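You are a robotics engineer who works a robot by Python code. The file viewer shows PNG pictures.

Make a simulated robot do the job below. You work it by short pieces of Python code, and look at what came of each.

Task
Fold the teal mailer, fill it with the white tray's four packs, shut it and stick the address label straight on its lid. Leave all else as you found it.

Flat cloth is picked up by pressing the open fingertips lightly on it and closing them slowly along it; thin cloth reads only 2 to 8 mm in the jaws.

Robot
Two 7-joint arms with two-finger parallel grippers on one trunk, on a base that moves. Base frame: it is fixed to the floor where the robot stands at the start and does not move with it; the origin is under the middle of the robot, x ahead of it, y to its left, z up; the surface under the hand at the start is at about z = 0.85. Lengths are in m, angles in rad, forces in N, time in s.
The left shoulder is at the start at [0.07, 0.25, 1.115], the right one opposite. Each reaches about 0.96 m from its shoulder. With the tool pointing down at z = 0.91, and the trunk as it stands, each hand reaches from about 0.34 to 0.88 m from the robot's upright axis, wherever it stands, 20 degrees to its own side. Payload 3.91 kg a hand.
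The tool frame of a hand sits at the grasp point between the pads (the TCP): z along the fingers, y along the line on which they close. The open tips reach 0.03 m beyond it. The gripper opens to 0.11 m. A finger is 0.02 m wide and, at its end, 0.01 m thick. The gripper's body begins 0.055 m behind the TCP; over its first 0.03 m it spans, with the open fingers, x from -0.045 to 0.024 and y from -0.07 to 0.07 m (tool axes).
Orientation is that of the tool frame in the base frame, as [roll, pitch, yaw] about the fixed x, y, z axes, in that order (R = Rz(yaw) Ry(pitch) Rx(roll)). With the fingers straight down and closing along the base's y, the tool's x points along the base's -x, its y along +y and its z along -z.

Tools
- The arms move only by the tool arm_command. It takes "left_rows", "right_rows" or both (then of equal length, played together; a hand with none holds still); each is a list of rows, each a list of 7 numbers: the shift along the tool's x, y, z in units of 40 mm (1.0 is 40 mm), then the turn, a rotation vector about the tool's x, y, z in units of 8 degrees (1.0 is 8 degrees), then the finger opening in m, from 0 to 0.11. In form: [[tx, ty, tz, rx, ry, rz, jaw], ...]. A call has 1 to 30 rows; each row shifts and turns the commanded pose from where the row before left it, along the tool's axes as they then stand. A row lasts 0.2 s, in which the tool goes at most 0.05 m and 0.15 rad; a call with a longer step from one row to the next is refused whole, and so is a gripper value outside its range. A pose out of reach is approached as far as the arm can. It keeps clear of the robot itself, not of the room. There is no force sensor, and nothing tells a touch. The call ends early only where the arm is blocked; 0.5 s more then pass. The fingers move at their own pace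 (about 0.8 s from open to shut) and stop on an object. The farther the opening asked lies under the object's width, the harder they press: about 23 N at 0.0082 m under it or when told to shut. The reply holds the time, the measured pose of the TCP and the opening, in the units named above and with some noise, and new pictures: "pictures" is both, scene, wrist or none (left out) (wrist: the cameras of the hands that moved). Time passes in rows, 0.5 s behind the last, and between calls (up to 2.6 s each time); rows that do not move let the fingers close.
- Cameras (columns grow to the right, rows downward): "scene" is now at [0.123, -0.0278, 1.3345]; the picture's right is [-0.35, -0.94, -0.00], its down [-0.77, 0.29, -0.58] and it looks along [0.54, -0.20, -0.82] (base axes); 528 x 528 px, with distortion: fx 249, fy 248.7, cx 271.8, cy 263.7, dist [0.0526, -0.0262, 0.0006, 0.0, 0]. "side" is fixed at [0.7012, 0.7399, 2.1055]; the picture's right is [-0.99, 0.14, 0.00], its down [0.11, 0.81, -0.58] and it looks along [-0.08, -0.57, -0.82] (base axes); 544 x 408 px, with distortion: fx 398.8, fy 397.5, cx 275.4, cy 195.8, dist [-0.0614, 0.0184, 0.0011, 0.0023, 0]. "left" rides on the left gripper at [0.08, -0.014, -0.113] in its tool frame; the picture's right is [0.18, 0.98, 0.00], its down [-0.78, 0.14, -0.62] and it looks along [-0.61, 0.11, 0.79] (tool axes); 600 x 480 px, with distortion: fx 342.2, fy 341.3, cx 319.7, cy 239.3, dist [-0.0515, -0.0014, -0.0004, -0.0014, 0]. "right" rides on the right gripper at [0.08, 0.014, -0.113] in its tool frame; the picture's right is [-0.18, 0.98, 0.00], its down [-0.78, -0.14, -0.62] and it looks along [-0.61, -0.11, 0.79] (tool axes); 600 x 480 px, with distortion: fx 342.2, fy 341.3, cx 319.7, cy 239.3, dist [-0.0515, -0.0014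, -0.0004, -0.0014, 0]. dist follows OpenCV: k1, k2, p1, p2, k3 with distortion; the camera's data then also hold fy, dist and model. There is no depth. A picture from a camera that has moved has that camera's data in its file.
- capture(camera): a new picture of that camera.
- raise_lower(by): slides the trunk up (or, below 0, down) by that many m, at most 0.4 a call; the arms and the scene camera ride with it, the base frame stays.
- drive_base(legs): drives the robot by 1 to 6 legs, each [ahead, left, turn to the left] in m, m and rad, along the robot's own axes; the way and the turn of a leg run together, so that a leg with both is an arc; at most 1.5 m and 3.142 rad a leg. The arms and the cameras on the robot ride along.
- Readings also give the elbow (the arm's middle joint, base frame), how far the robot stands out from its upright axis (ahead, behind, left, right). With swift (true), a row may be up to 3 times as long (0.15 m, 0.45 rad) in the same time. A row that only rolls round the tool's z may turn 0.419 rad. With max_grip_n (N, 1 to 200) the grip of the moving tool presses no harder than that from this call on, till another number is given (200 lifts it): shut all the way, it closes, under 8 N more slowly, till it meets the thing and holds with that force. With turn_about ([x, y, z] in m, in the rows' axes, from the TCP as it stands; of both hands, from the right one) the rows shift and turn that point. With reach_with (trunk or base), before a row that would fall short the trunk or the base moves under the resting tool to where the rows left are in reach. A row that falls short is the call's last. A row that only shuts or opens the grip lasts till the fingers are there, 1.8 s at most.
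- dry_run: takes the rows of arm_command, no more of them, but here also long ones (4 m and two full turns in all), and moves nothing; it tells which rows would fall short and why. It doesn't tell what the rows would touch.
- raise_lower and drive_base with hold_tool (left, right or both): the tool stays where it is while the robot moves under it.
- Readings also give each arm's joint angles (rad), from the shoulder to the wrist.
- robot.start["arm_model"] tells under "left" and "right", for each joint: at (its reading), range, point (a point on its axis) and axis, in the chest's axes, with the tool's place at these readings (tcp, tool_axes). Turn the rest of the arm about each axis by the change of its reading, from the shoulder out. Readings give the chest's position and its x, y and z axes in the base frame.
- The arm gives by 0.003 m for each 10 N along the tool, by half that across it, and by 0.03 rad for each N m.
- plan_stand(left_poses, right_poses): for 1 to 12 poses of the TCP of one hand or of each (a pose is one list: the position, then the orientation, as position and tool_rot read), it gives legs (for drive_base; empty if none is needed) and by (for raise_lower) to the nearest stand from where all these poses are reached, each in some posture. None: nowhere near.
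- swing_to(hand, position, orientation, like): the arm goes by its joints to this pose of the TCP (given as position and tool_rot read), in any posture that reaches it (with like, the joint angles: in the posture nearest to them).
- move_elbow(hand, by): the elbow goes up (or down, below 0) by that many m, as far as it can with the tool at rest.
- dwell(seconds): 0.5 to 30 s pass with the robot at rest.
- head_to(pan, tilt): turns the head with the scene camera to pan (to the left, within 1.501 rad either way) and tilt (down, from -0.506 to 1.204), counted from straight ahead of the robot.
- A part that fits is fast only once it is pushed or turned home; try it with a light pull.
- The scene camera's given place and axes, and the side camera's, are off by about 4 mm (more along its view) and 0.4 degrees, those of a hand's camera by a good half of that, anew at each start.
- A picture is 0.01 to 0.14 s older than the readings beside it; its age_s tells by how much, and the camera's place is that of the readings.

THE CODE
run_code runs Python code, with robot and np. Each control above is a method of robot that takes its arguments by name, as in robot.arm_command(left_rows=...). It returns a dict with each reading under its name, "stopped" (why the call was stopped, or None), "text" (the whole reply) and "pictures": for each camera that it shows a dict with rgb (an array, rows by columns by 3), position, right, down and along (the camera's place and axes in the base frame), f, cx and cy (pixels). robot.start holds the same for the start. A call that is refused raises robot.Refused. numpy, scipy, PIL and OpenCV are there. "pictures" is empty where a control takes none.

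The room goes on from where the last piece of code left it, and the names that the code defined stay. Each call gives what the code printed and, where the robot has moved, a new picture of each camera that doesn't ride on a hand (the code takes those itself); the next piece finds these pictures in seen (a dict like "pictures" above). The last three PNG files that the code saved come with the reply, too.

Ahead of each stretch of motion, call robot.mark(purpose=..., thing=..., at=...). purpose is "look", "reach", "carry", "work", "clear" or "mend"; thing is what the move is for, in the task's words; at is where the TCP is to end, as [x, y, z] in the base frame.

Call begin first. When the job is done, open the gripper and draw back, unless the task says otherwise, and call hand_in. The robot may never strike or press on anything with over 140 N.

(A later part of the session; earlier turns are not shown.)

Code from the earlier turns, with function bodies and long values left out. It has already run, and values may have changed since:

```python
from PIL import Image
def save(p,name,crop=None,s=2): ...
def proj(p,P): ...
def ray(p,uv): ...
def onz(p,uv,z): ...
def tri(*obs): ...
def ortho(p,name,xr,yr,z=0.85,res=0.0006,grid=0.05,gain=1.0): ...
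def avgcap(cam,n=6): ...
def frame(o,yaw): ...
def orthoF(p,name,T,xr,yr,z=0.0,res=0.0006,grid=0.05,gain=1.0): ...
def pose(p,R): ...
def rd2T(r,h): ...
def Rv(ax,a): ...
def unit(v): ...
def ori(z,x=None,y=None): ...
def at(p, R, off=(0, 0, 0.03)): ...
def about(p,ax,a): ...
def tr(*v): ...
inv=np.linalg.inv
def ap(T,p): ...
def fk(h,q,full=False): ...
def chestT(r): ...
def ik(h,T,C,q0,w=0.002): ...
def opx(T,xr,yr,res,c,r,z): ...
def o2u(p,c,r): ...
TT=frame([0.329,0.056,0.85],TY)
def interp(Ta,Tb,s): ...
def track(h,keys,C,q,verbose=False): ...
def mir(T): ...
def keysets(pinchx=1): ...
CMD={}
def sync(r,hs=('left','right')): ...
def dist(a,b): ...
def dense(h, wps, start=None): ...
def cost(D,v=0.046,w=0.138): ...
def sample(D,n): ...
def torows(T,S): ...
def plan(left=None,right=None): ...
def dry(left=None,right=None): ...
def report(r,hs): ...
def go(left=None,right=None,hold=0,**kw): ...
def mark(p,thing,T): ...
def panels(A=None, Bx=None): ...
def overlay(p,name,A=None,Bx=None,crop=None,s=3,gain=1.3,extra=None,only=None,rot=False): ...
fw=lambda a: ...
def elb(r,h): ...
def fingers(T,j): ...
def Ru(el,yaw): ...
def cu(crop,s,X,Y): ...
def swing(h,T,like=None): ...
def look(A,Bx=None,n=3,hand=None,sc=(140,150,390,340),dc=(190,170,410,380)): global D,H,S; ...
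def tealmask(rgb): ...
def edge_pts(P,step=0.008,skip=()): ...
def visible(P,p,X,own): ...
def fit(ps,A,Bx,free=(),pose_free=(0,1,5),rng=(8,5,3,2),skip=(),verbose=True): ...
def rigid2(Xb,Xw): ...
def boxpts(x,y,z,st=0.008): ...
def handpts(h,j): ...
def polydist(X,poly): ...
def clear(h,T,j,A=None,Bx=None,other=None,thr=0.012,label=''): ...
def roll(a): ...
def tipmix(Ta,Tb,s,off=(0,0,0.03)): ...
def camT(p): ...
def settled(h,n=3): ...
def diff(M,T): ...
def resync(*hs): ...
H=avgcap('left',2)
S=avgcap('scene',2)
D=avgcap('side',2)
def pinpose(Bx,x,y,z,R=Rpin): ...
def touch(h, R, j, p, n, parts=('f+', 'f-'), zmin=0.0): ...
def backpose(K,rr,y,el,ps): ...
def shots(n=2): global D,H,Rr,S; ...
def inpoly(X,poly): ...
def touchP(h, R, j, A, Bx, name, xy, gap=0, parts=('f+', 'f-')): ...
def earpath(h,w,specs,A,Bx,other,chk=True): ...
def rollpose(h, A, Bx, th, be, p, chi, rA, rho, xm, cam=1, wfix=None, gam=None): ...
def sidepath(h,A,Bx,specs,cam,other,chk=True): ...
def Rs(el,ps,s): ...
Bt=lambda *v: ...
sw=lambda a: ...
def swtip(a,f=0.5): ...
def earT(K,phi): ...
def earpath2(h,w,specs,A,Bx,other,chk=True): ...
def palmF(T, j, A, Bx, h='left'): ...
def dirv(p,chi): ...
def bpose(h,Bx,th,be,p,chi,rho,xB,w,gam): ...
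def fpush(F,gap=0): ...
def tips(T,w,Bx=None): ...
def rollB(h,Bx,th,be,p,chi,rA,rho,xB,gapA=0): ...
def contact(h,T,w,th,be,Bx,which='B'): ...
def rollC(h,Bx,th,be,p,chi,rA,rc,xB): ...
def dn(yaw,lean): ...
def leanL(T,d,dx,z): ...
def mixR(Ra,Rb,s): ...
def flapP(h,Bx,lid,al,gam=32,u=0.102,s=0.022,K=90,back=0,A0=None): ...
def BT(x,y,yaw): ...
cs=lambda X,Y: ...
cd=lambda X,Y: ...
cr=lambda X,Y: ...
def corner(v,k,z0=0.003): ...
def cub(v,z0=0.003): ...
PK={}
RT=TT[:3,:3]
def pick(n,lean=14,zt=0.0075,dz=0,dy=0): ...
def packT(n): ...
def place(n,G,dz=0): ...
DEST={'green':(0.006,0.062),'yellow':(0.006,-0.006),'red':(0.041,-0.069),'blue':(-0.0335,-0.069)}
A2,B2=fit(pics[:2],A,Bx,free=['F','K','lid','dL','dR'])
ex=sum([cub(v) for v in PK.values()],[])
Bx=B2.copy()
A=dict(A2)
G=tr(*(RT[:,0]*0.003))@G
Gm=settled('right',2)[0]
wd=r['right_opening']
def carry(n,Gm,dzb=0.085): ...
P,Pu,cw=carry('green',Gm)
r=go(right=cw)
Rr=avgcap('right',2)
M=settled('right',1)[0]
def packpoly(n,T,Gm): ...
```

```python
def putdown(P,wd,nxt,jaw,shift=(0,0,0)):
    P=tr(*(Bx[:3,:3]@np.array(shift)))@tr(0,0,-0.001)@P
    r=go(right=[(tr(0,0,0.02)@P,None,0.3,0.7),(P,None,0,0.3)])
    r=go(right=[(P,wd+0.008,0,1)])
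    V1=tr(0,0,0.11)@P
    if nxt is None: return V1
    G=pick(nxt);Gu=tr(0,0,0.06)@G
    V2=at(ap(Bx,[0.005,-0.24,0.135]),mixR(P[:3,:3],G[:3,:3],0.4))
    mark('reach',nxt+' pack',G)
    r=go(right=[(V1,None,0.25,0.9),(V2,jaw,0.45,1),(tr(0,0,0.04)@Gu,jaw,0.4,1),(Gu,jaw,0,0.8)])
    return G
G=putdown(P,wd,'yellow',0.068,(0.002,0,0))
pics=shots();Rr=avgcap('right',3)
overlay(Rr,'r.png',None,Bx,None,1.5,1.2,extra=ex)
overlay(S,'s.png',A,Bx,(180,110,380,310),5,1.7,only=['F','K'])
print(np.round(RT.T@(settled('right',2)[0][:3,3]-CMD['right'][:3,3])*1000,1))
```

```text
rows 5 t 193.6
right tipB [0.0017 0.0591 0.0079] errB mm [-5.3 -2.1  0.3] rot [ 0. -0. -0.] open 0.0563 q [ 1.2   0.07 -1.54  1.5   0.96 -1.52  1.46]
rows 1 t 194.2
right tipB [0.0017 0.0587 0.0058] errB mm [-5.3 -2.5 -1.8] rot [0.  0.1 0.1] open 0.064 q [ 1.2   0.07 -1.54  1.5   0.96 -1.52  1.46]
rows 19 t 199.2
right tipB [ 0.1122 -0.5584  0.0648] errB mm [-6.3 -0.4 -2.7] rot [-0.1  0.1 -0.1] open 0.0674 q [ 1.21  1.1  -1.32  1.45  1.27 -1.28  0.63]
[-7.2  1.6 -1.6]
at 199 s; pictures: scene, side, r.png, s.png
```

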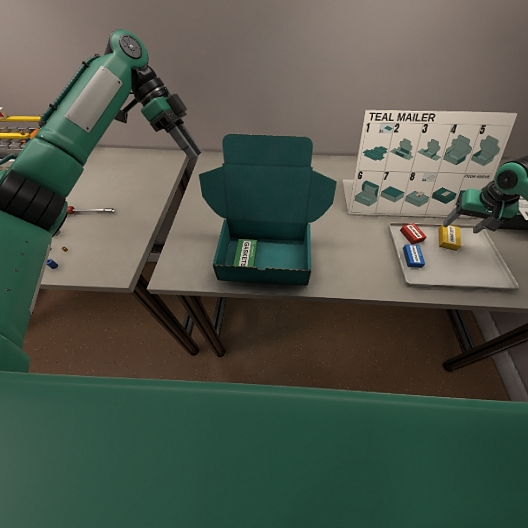

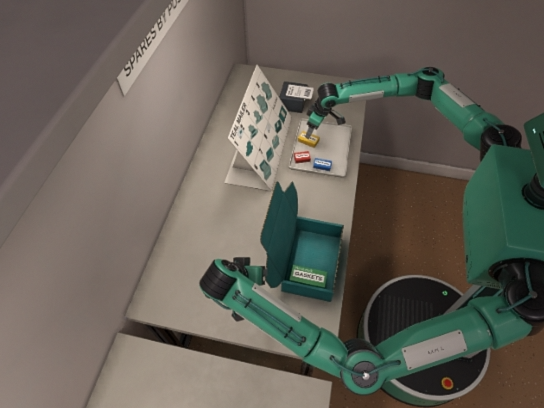

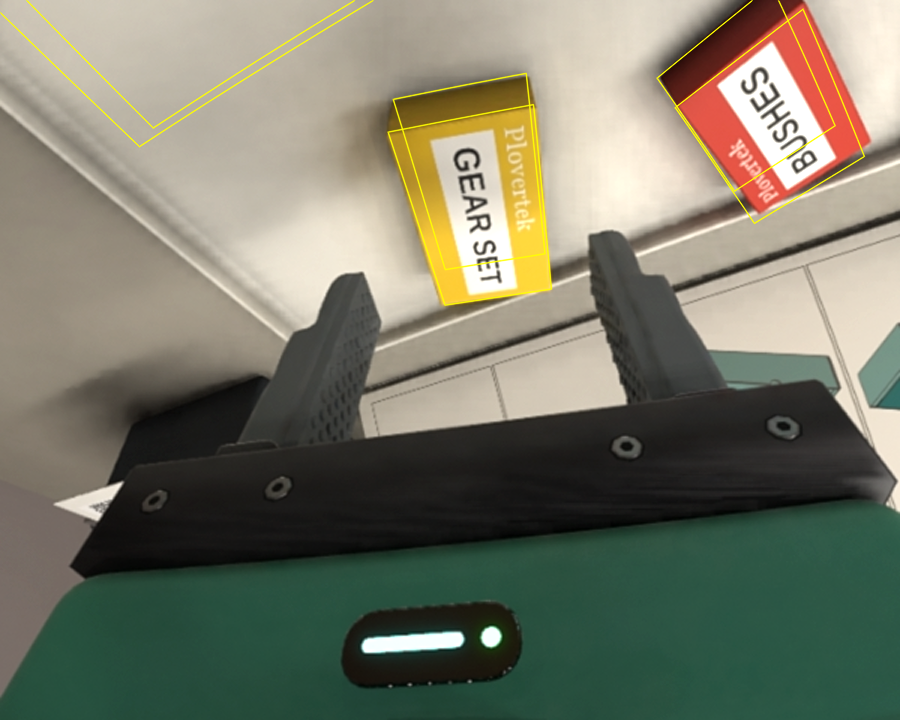

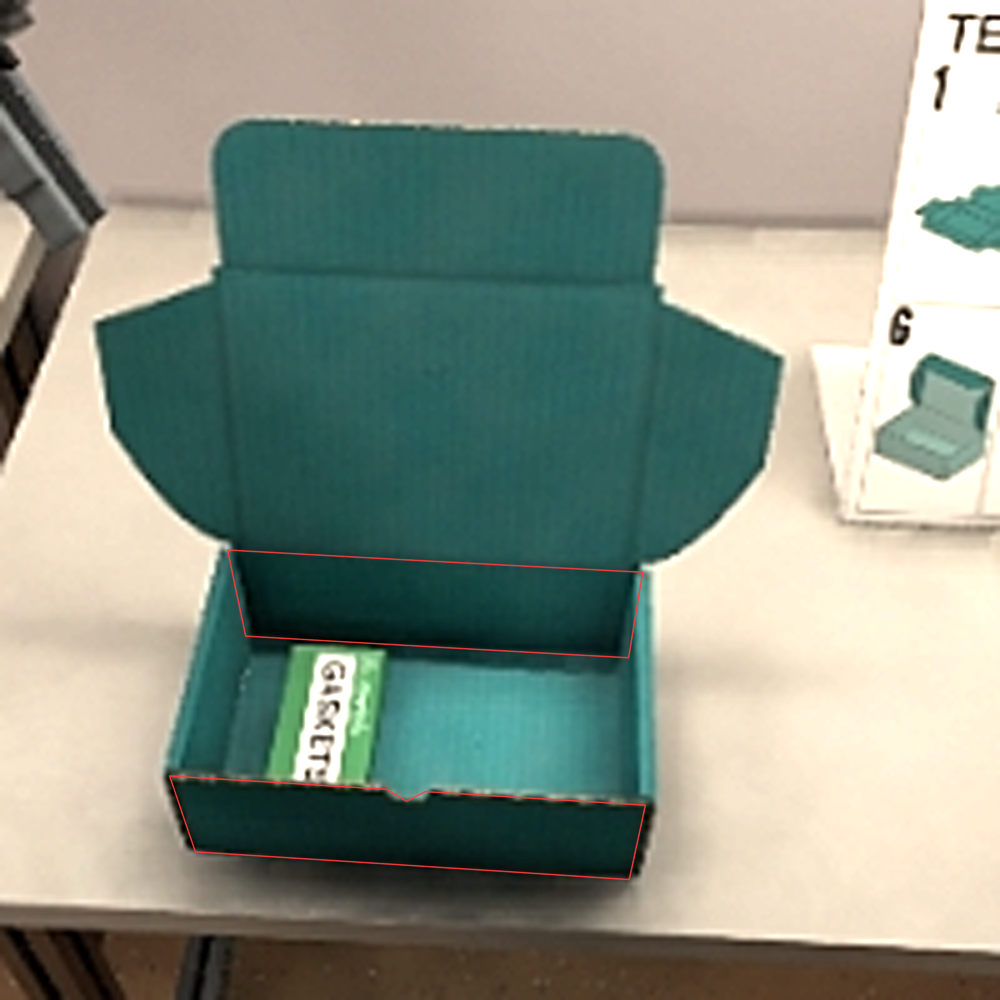

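```python
DEST['yellow']=(0.004,-0.009);DEST['red']=(0.040,-0.071);DEST['blue']=(-0.0335,-0.071)
def grab(n,G,jaw):
    resync('right')
    mark('reach',n+' pack',G)
    r=go(right=[(tr(0,0,0.03)@G,jaw,0.4,0.6),(G,jaw,0,0.4)])
    r=go(right=[(G,min(PK[n][3:5])-0.011,0,1)],hold=1)
    return settled('right',2)[0],r['right_opening']
Gm,wd=grab('yellow',pick('yellow',zt=0.0085),0.066)
P,Pu,cw=carry('yellow',Gm)
mark('carry','yellow pack into the mailer',P)
r=go(right=cw)
Rr=avgcap('right',2);M=settled('right',1)[0]
overlay(Rr,'r.png',A,Bx,None,1.5,1.5,extra=packpoly('yellow',M,Gm),only=['base','F','K','iL','iR'])
print(np.round(ap(inv(Bx),packpoly('yellow',M,Gm)[0]),3))
```

```text
rows 4 t 200.9
right tipB [ 0.1214 -0.5598  0.009 ] errB mm [ 2.8 -1.9  0.5] rot [-0.  -0.3 -0. ] open 0.0666 q [ 1.13  1.06 -1.33  1.36  1.24 -1.18  0.61]
rows 3 t 202.1
right tipB [ 0.1215 -0.5599  0.0087] errB mm [ 3.  -2.1  0.2] rot [ 0.1 -0.3 -0. ] open 0.0479 q [ 1.13  1.05 -1.33  1.36  1.25 -1.18  0.61]
rows 17 t 206.5
right tipB [ 0.011  -0.0107  0.0939] errB mm [ 2.9 -0.8 -0.4] rot [ 0.1 -0.1 -0.2] open 0.0479 q [ 1.31  0.24 -1.45  1.7   1.07 -1.62  1.44]
[[ 0.048  0.015  0.088]
 [ 0.048 -0.032  0.088]
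 [-0.033 -0.032  0.088]
 [-0.033  0.015  0.088]]
at 207 s; pictures: scene, side, r.png
```

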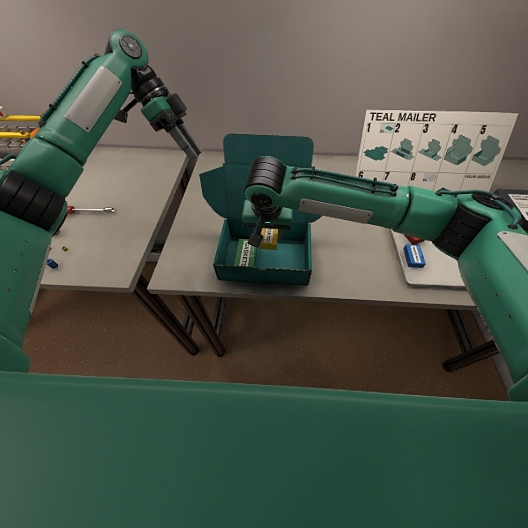

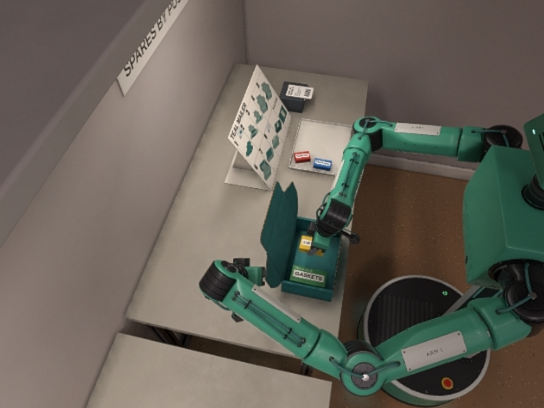

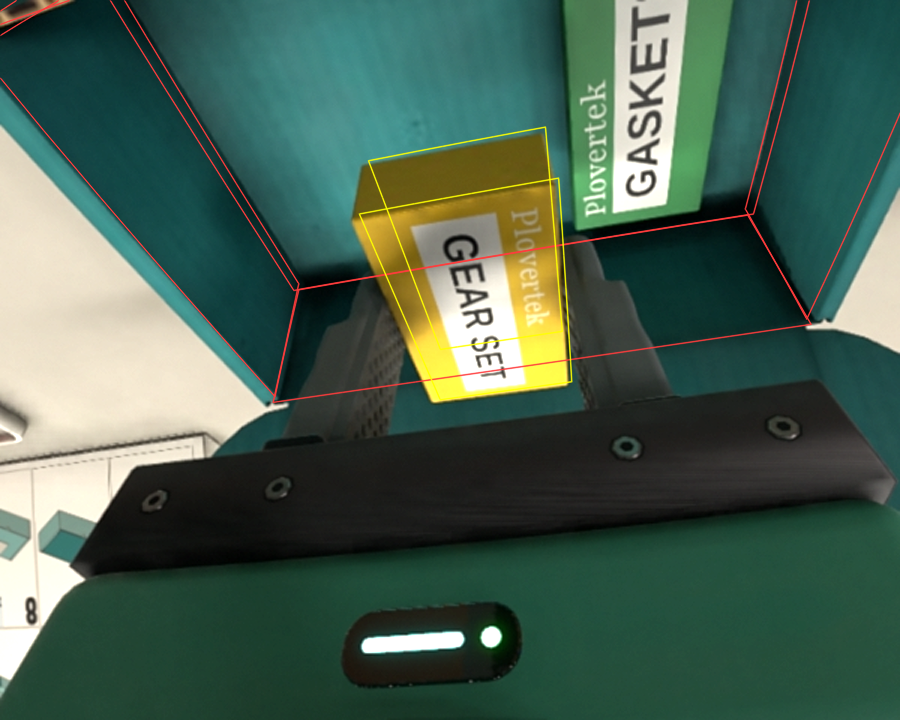

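```python
print('green edge',ap(inv(Bx),onz(Rr,cr(578,229),0.866)),ap(inv(Bx),onz(Rr,cr(564,0),0.866)))
G=putdown(P,wd-0.001,'red',0.062,(0,0,0.0005))
pics=shots();Rr=avgcap('right',3)
overlay(Rr,'r.png',None,Bx,None,1.5,1.2,extra=ex)
overlay(S,'s.png',A,Bx,(180,110,380,310),5,1.7,only=['F','K'])
print(np.round(RT.T@(settled('right',2)[0][:3,3]-CMD['right'][:3,3])*1000,1))
```

```text
green edge [0.0608 0.0324 0.016 ] [-0.0376  0.0312  0.016 ]
rows 5 t 207.9
right tipB [ 0.0138 -0.0116  0.0088] errB mm [ 5.7 -1.6  0. ] rot [ 0.1 -0.1 -0.2] open 0.0479 q [ 1.2   0.24 -1.53  1.63  0.96 -1.5   1.43]
rows 1 t 208.9
right tipB [ 0.0139 -0.0118  0.0093] errB mm [ 5.8 -1.8  0.5] rot [ 0.  -0.1 -0.3] open 0.0548 q [ 1.2   0.24 -1.53  1.63  0.96 -1.5   1.43]
rows 15 t 213.0
right tipB [ 0.1301 -0.4537  0.0669] errB mm [ 1.8 -1.6 -0.7] rot [ 0.1 -0.5 -0.3] open 0.0617 q [ 1.23  1.   -1.34  1.48  1.36 -1.25  0.14]
[ 2.3 -0.4  0.2]
at 213 s; pictures: scene, side, r.png, s.png
```

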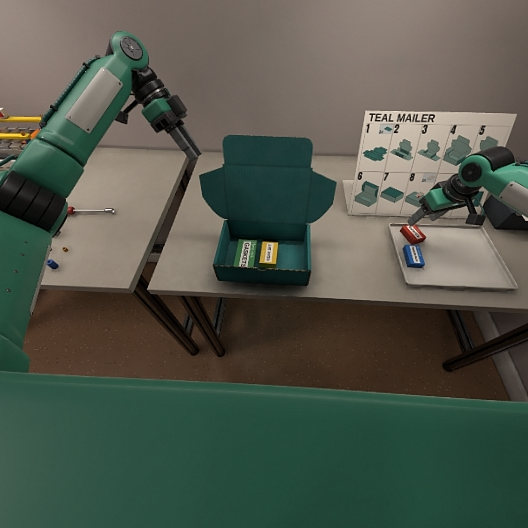

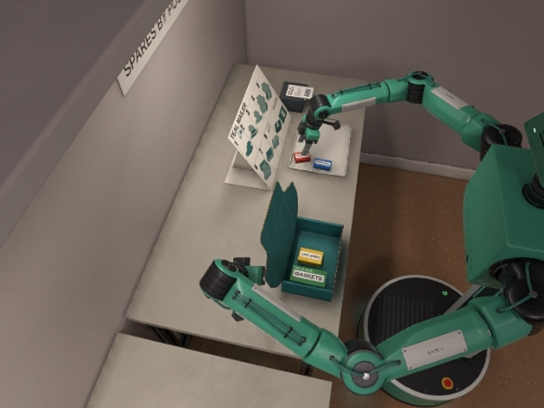

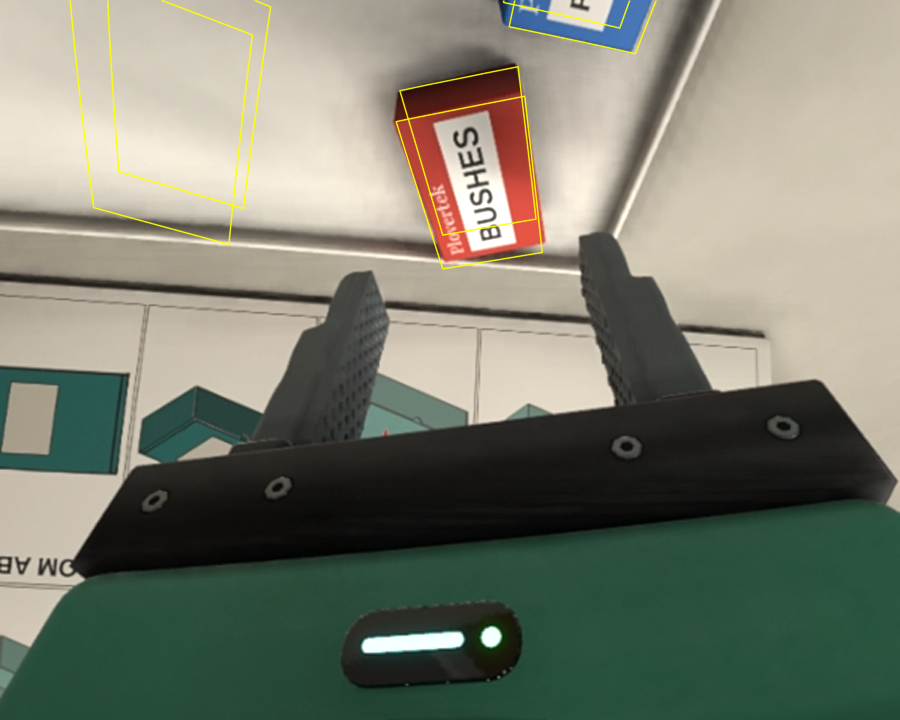

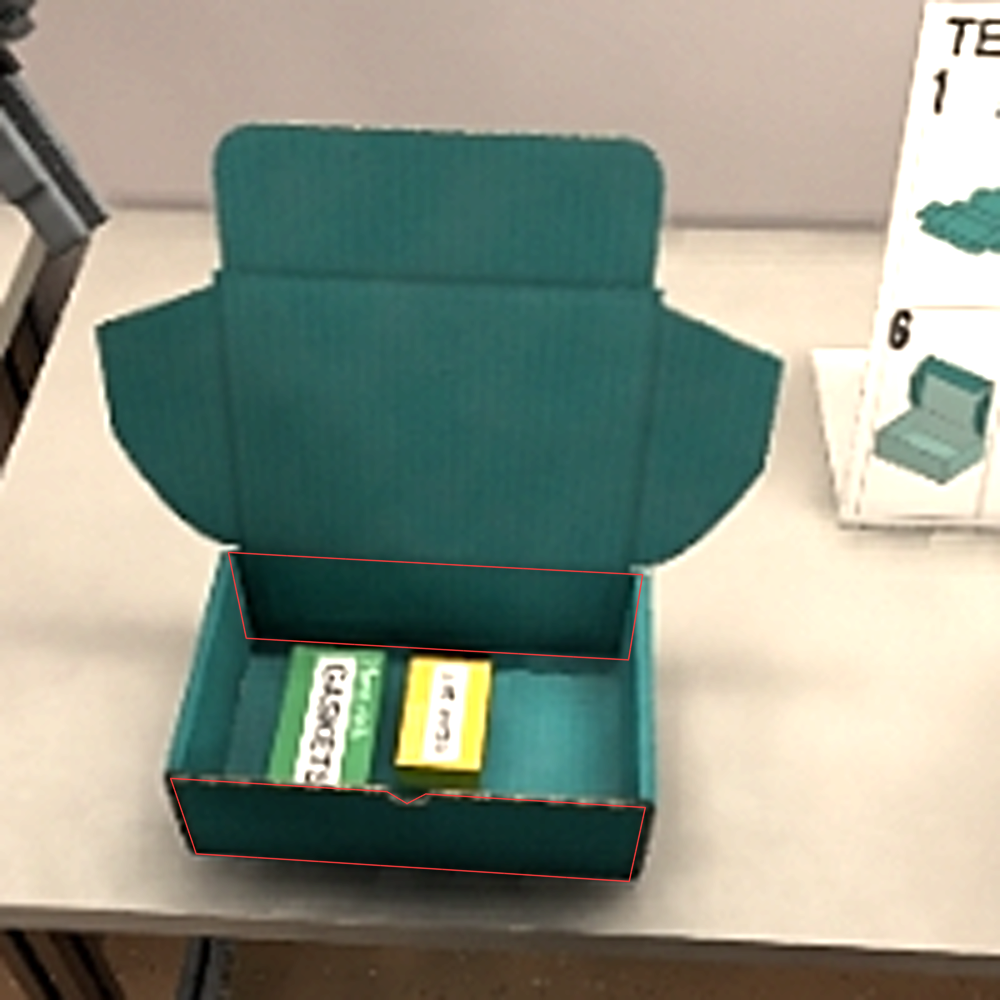

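```python
PK['red'][0]-=0.001;PK['red'][3]=0.063
Gm,wd=grab('red',pick('red',zt=0.0085),0.060)
DEST['red']=(0.039,-0.073);DEST['blue']=(-0.033,-0.073)
P,Pu,cw=carry('red',Gm)
mark('carry','red pack into the mailer',P)
r=go(right=cw)
Rr=avgcap('right',2);M=settled('right',1)[0]
overlay(Rr,'r.png',A,Bx,None,1.5,1.5,extra=packpoly('red',M,Gm),only=['base','F','K','iL','iR'])
print(np.round(ap(inv(Bx),packpoly('red',M,Gm)[0]),3))
```

```text
rows 4 t 214.4
right tipB [ 0.1289 -0.4542  0.0066] errB mm [ 2.2 -1.9 -1.9] rot [ 0.1  0.2 -0.2] open 0.0597 q [ 1.15  0.96 -1.35  1.42  1.32 -1.16  0.12]
rows 3 t 215.5
right tipB [ 0.1288 -0.4539  0.007 ] errB mm [ 2.  -1.5 -1.5] rot [-0.3 -0.1 -0.2] open 0.041 q [ 1.15  0.96 -1.35  1.43  1.31 -1.16  0.13]
rows 14 t 219.5
right tipB [ 0.0439 -0.0771  0.0928] errB mm [ 2.7 -2.3  0.3] rot [-0.   0.1  0.1] open 0.041 q [ 1.31  0.38 -1.43  1.71  1.09 -1.59  1.32]
[[ 0.074 -0.052  0.088]
 [ 0.074 -0.093  0.088]
 [ 0.011 -0.093  0.088]
 [ 0.011 -0.052  0.088]]
at 220 s; pictures: scene, side, r.png
```

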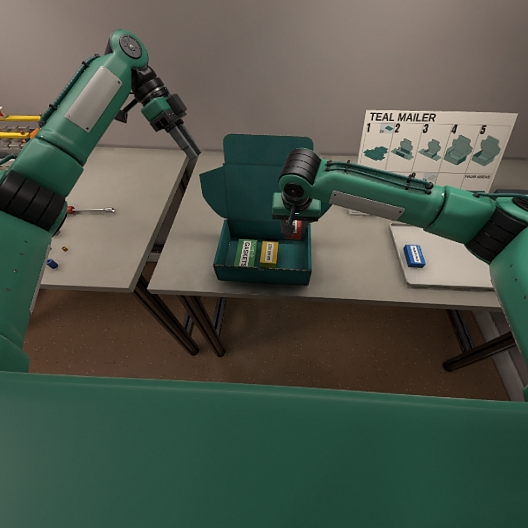

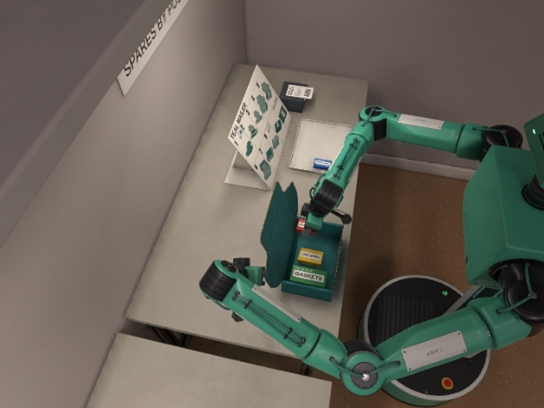

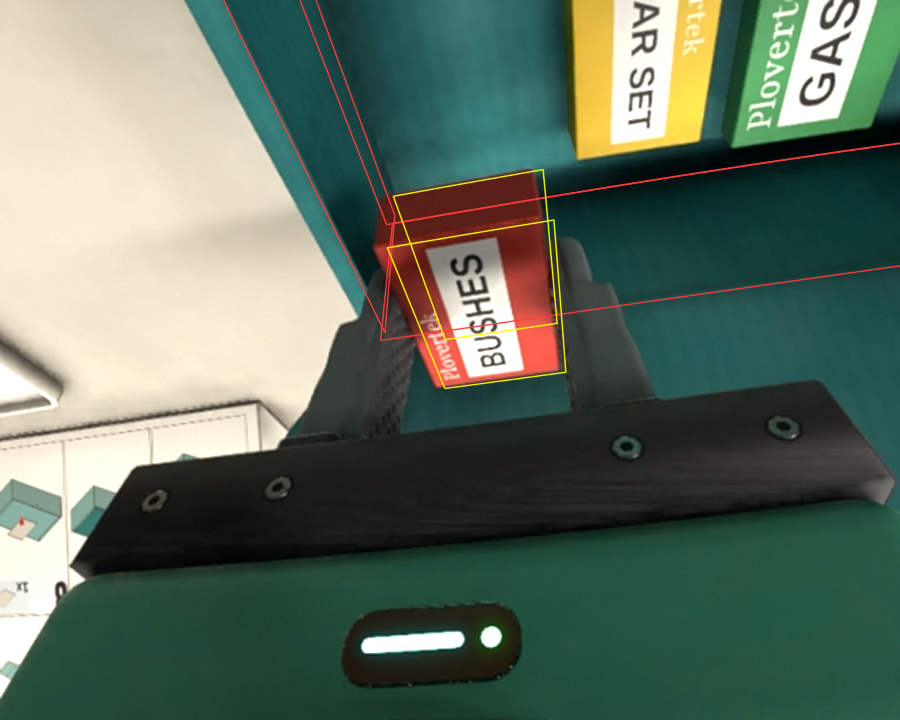

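```python
G=putdown(P,wd-0.002,'blue',0.052,(-0.003,0.004,0.001))
pics=shots();Rr=avgcap('right',3)
rim=[ap(TT,[[0.054,-0.246,0.015],[0.277,-0.246,0.015],[0.277,-0.527,0.015],[0.054,-0.527,0.015]])]
overlay(Rr,'r.png',None,Bx,None,1.5,1.2,extra=ex+rim)
overlay(S,'s.png',A,Bx,(180,110,380,310),5,1.7,only=['F','K'])
print(np.round(RT.T@(settled('right',2)[0][:3,3]-CMD['right'][:3,3])*1000,1))
```

```text
rows 5 t 220.8
right tipB [ 0.0404 -0.0732  0.0064] errB mm [ 2.2 -2.4 -1.1] rot [-0.   0.   0.1] open 0.041 q [ 1.2   0.36 -1.51  1.65  0.98 -1.47  1.33]
rows 1 t 221.4
right tipB [ 0.0404 -0.0734  0.0067] errB mm [ 2.2 -2.6 -0.8] rot [-0.   0.1  0.1] open 0.0475 q [ 1.2   0.36 -1.51  1.65  0.98 -1.47  1.33]
rows 13 t 225.0
right tipB [ 0.0379 -0.4369  0.069 ] errB mm [-0.  -2.9  1.5] rot [-0.1 -0.2  0.1] open 0.0513 q [ 1.2   1.15 -1.36  1.85  1.22 -1.3   0.76]
[-2.3 -1.2  1.1]
at 225 s; pictures: scene, side, r.png, s.png
```

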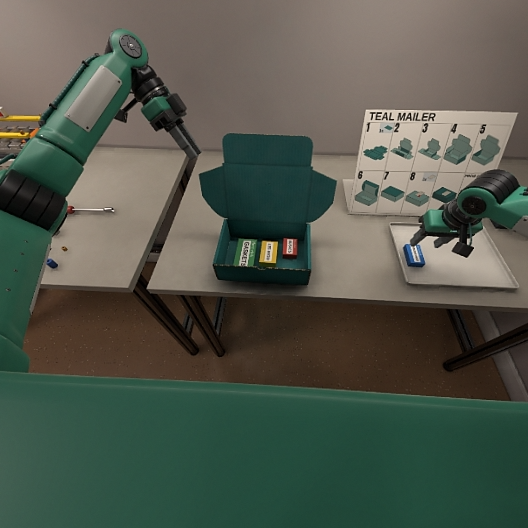

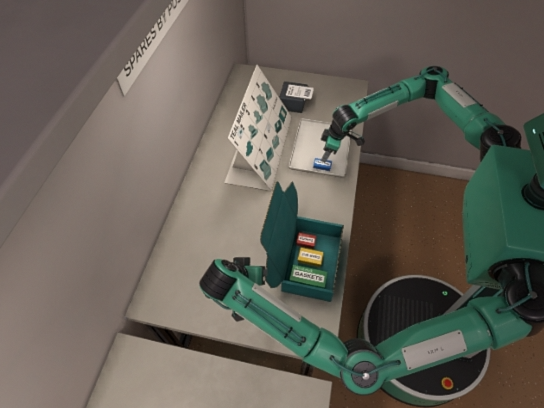

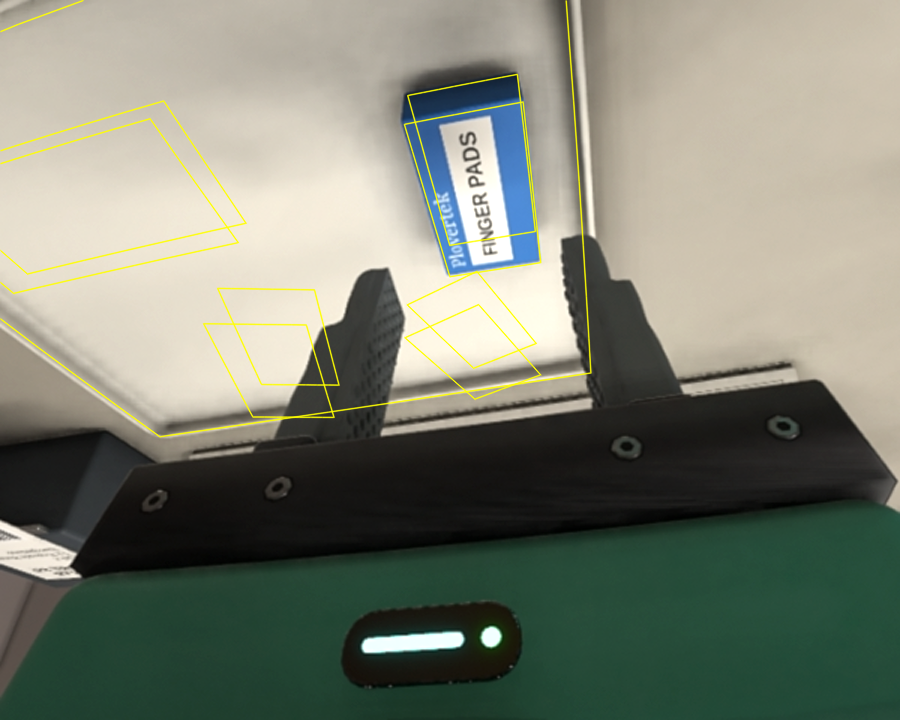

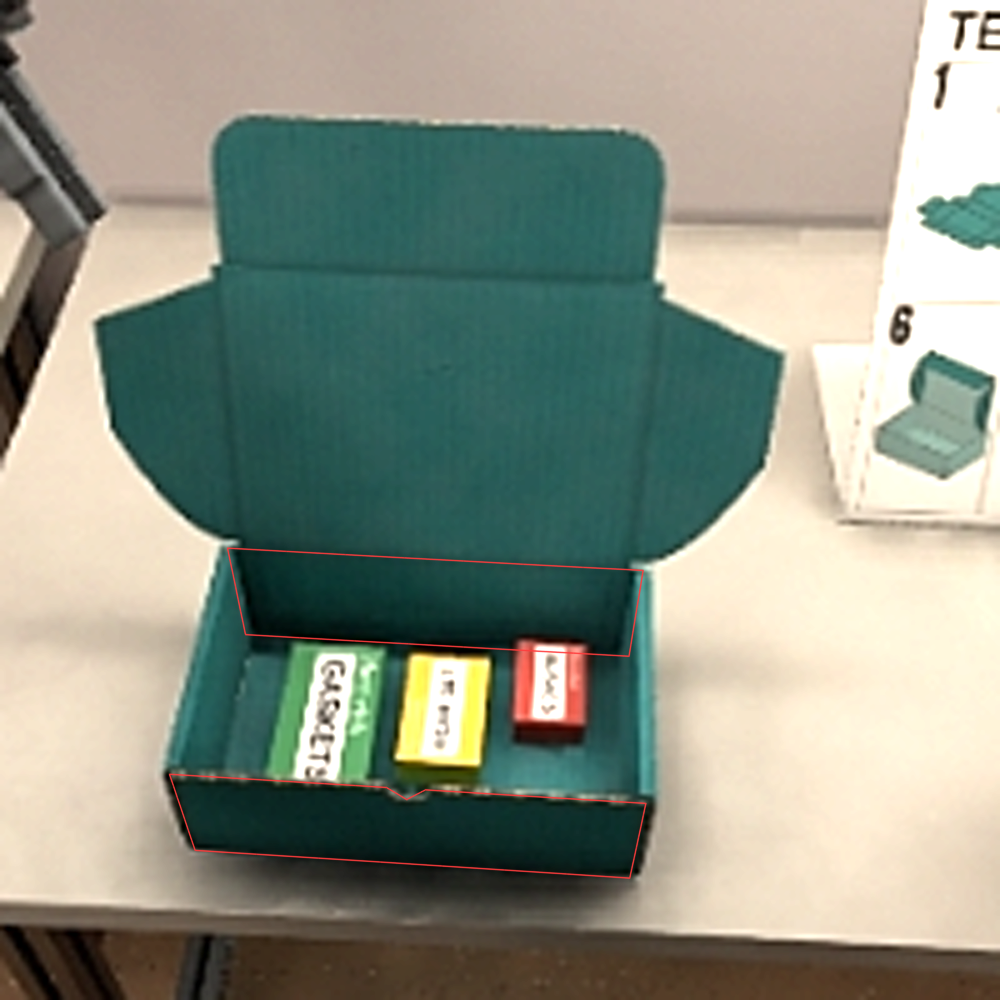

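```python
PK['blue'][1]-=0.0007
Gm,wd=grab('blue',pick('blue',zt=0.009),0.051)
DEST['blue']=(-0.032,-0.072)
P,Pu,cw=carry('blue',Gm)
mark('carry','blue pack into the mailer',P)
r=go(right=cw)
Rr=avgcap('right',2);M=settled('right',1)[0]
overlay(Rr,'r.png',A,Bx,None,1.5,1.5,extra=packpoly('blue',M,Gm),only=['base','F','K','iL','iR'])
print(np.round(ap(inv(Bx),packpoly('blue',M,Gm)[0]),3))
```

```text
rows 4 t 226.2
right tipB [ 0.04   -0.4351  0.0096] errB mm [ 2.6 -0.2  0.6] rot [-0.2  0.  -0.5] open 0.0513 q [ 1.12  1.11 -1.4   1.78  1.14 -1.2   0.77]
rows 2 t 227.0
right tipB [ 0.0402 -0.4355  0.0094] errB mm [ 2.9 -0.7  0.4] rot [-0.1  0.1 -0.5] open 0.0391 q [ 1.12  1.11 -1.4   1.78  1.15 -1.2   0.77]
rows 13 t 230.7
right tipB [-0.0225 -0.073   0.0909] errB mm [ 5.9 -0.2 -2.9] rot [ 0.1  0.  -0.2] open 0.0391 q [ 1.29  0.4  -1.45  1.9   1.08 -1.64  1.49]
[[ 0.008 -0.052  0.087]
 [ 0.008 -0.091  0.087]
 [-0.061 -0.091  0.087]
 [-0.061 -0.051  0.087]]
at 231 s; pictures: scene, side, r.png
```

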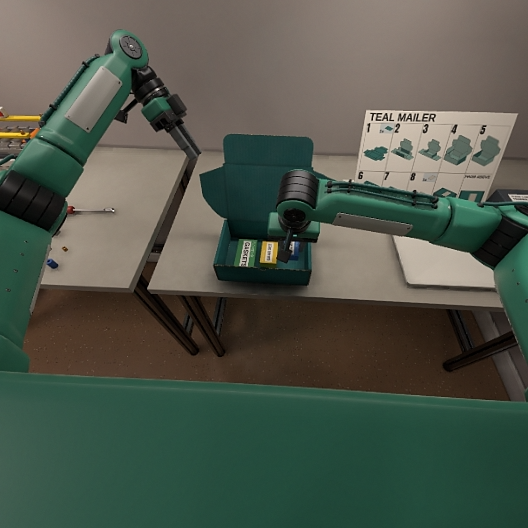

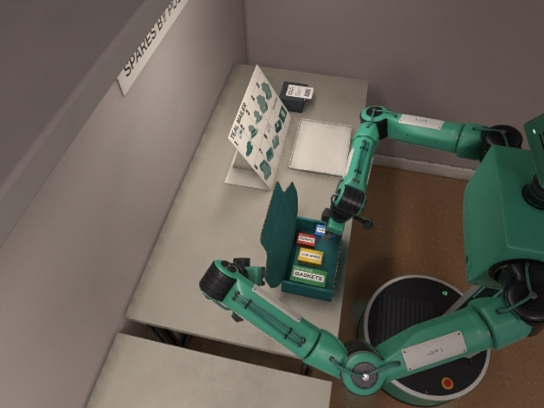

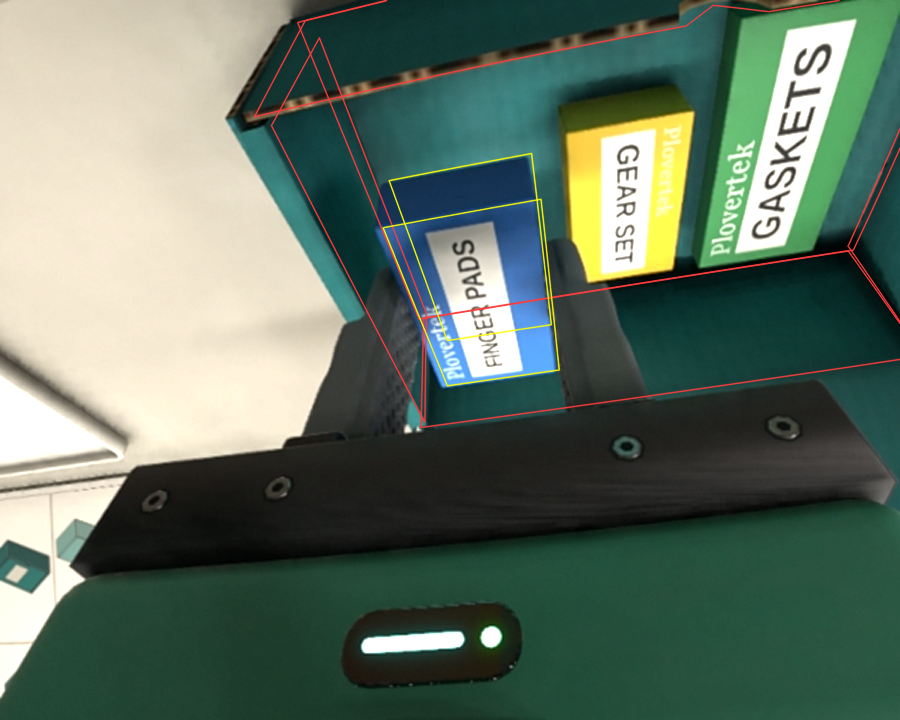

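```python
V1=putdown(P,wd-0.002,None,0.03,(-0.006,0.0005,0.002))
RPre=flapP('right',Bx,-18,5,back=0.085)
V2=at(ap(Bx,[0.03,-0.21,0.225]),mixR(V1[:3,:3],RPre[:3,:3],0.55))
rw=[(V1,None,0.3,0.9),(V2,0.03,0.45,1),(RPre,0.03,0,1)]
for i,(T,j) in enumerate(plan(right=rw)['right']): clear('right',T,j,A,Bx,thr=0.02,label=str(i))
d_=dry(right=rw)
if 'every row' in d_['text']:
    mark('reach','teal mailer: the lid\'s side flaps',flapP('right',Bx,-18,5))
    r=go(right=rw)
    pics=shots()
    A2,B2=fit(pics,A,Bx,free=['F','K','lid','dL','dR'])
    overlay(Rr,'r.png',A2,B2,None,1.5,1.5)
    overlay(H,'h.png',A2,B2,None,1.5,1.5)
    overlay(D,'d.png',None,B2,(240,170,370,320),7,1.5)
```

```text
rows 5 t 232.1
right tipB [-0.0285 -0.0744  0.0105] errB mm [ 5.9 -2.1  0.7] rot [ 0.1  0.  -0.2] open 0.0391 q [ 1.18  0.4  -1.54  1.86  0.95 -1.53  1.49]
rows 1 t 232.7
right tipB [-0.0286 -0.0743  0.0105] errB mm [ 5.8 -2.   0.8] rot [ 0.1  0.1 -0.2] open 0.045 q [ 1.18  0.4  -1.54  1.85  0.95 -1.53  1.49]
0 f-/eFR 9, f-/oR 12, f-/iR 6
1 f-/eFR 16, f-/oR 17, f-/iR 11
2 
3 
4 
5 
6 
7 
8 
9 
10 
11 
12 
13 
14 
dry n=15: every row is in reach
rows 15 t 236.8
right tipB [ 0.1348 -0.1824  0.2438] errB mm [ 5.5 -1.6 -0.1] rot [-0.1  0.2 -0.5] open 0.0307 q [ 1.41  0.51 -1.11  1.15  1.87 -1.68 -0.68]
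fit: n [175, 152, 104, 77] med res 0.39 pose in table [0.1165 0.151  0.    ] rpy [ 0.    0.   -1.16] {'F': np.float64(91.0), 'K': np.float64(87.9), 'lid': np.float64(-15.5), 'dL': np.float64(3.0), 'dR': np.float64(6.5)}
at 237 s; pictures: scene, side, r.png, h.png, d.png
```

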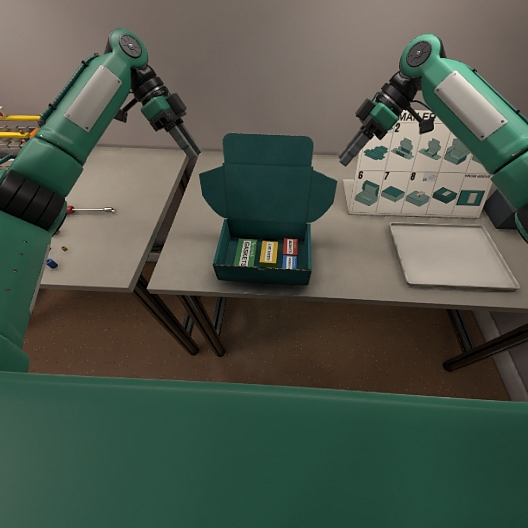

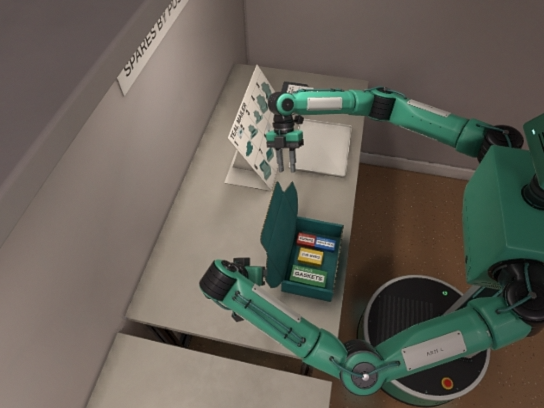

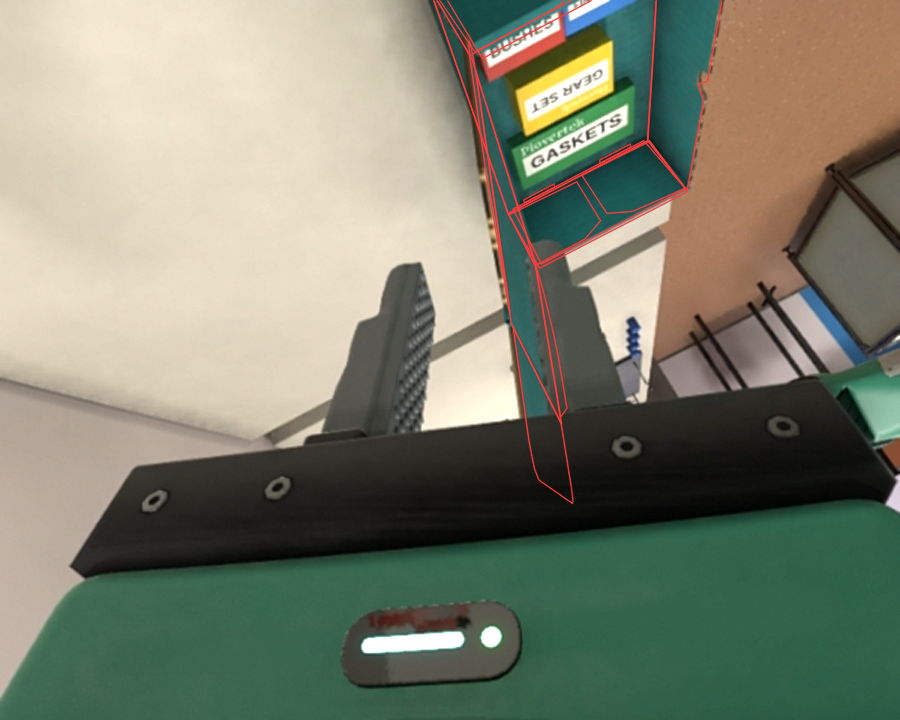

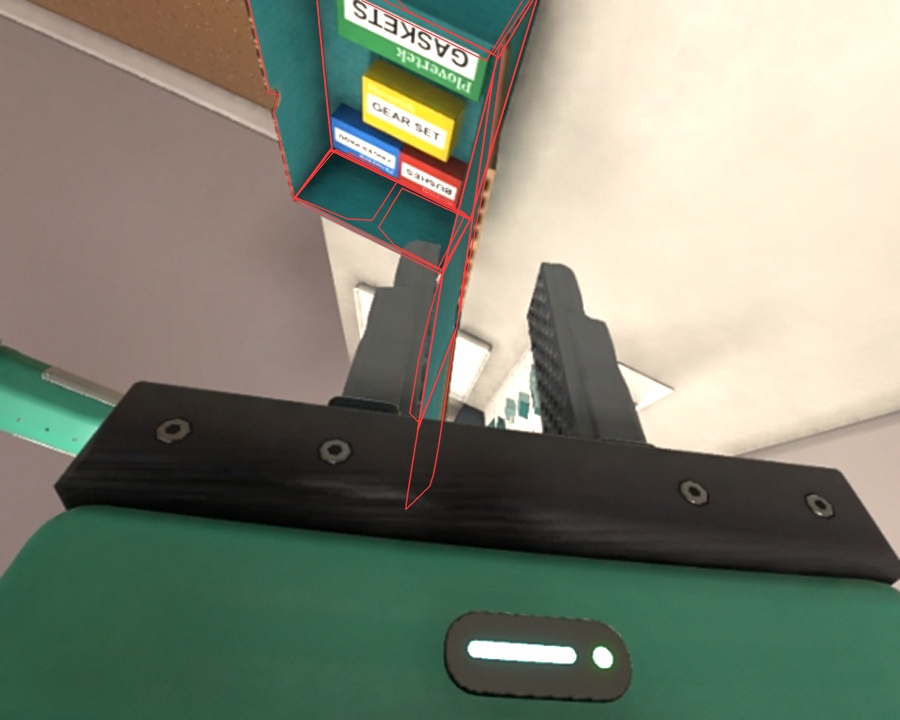

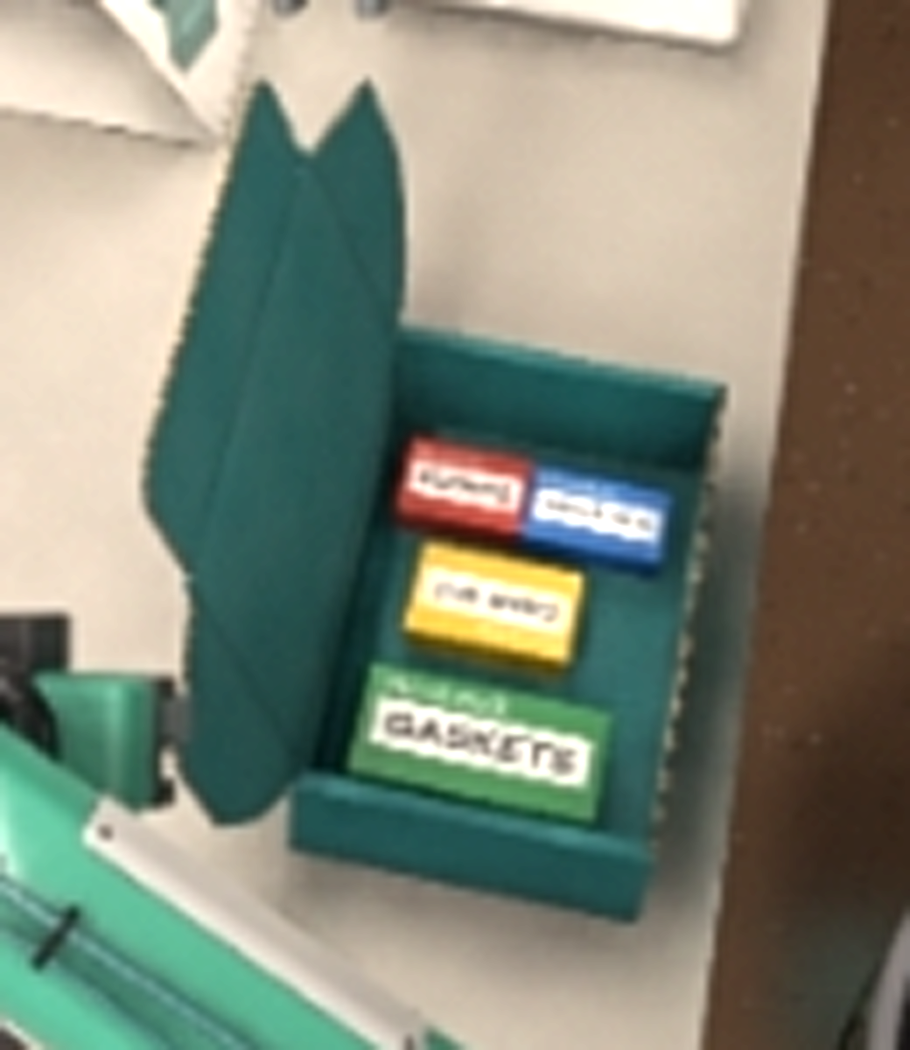

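```python
Bx=B2.copy();B=B2.copy();A=dict(A2)
resync('left','right')
K0=A['K'];l0=A['lid']
GL=flapP('left',Bx,l0,A['dL'],K=K0);GR=flapP('right',Bx,l0,A['dR'],K=K0)
mark('reach','teal mailer: the lid\'s side flaps',GR)
r=go(left=[(GL@tr(0,0,-0.05),0.028,0.4,0.6),(GL,0.02,0,0.5)],right=[(GR@tr(0,0,-0.05),0.028,0.4,0.6),(GR,0.02,0,0.5)])
pics=shots()
for h,G in(('left',GL),('right',GR)): print(h,np.round(ap(inv(G),settled(h,2)[0][:3,3])*1000,1))
a=overlay(H,None,A,Bx,(180,60,440,300),2.5,1.6);b=overlay(Rr,None,A,Bx,(180,60,440,300),2.5,1.6)
Image.fromarray(np.hstack([a,b])).save('h.png')
overlay(S,'s.png',None,Bx,(160,90,380,310),4.5,1.7)
```

```text
rows 5 t 239.3
left tipB [0.1155 0.1366 0.1746] errB mm [2.2 0.7 0.6] rot [-0.1  0.1 -0.3] open 0.0202 q [ 1.22  0.54 -0.96  1.15  1.74 -1.76 -0.86]
right tipB [ 0.1113 -0.136   0.1751] errB mm [-0.8 -0.2  0.6] rot [ 0.3 -0.1  0.1] open 0.0195 q [ 1.29  0.5  -1.14  1.27  1.8  -1.54 -0.61]
left [-0.6  2.1 -1.5]
right [ 0.1  0.6 -0.2]
at 239 s; pictures: scene, side, h.png, s.png
```

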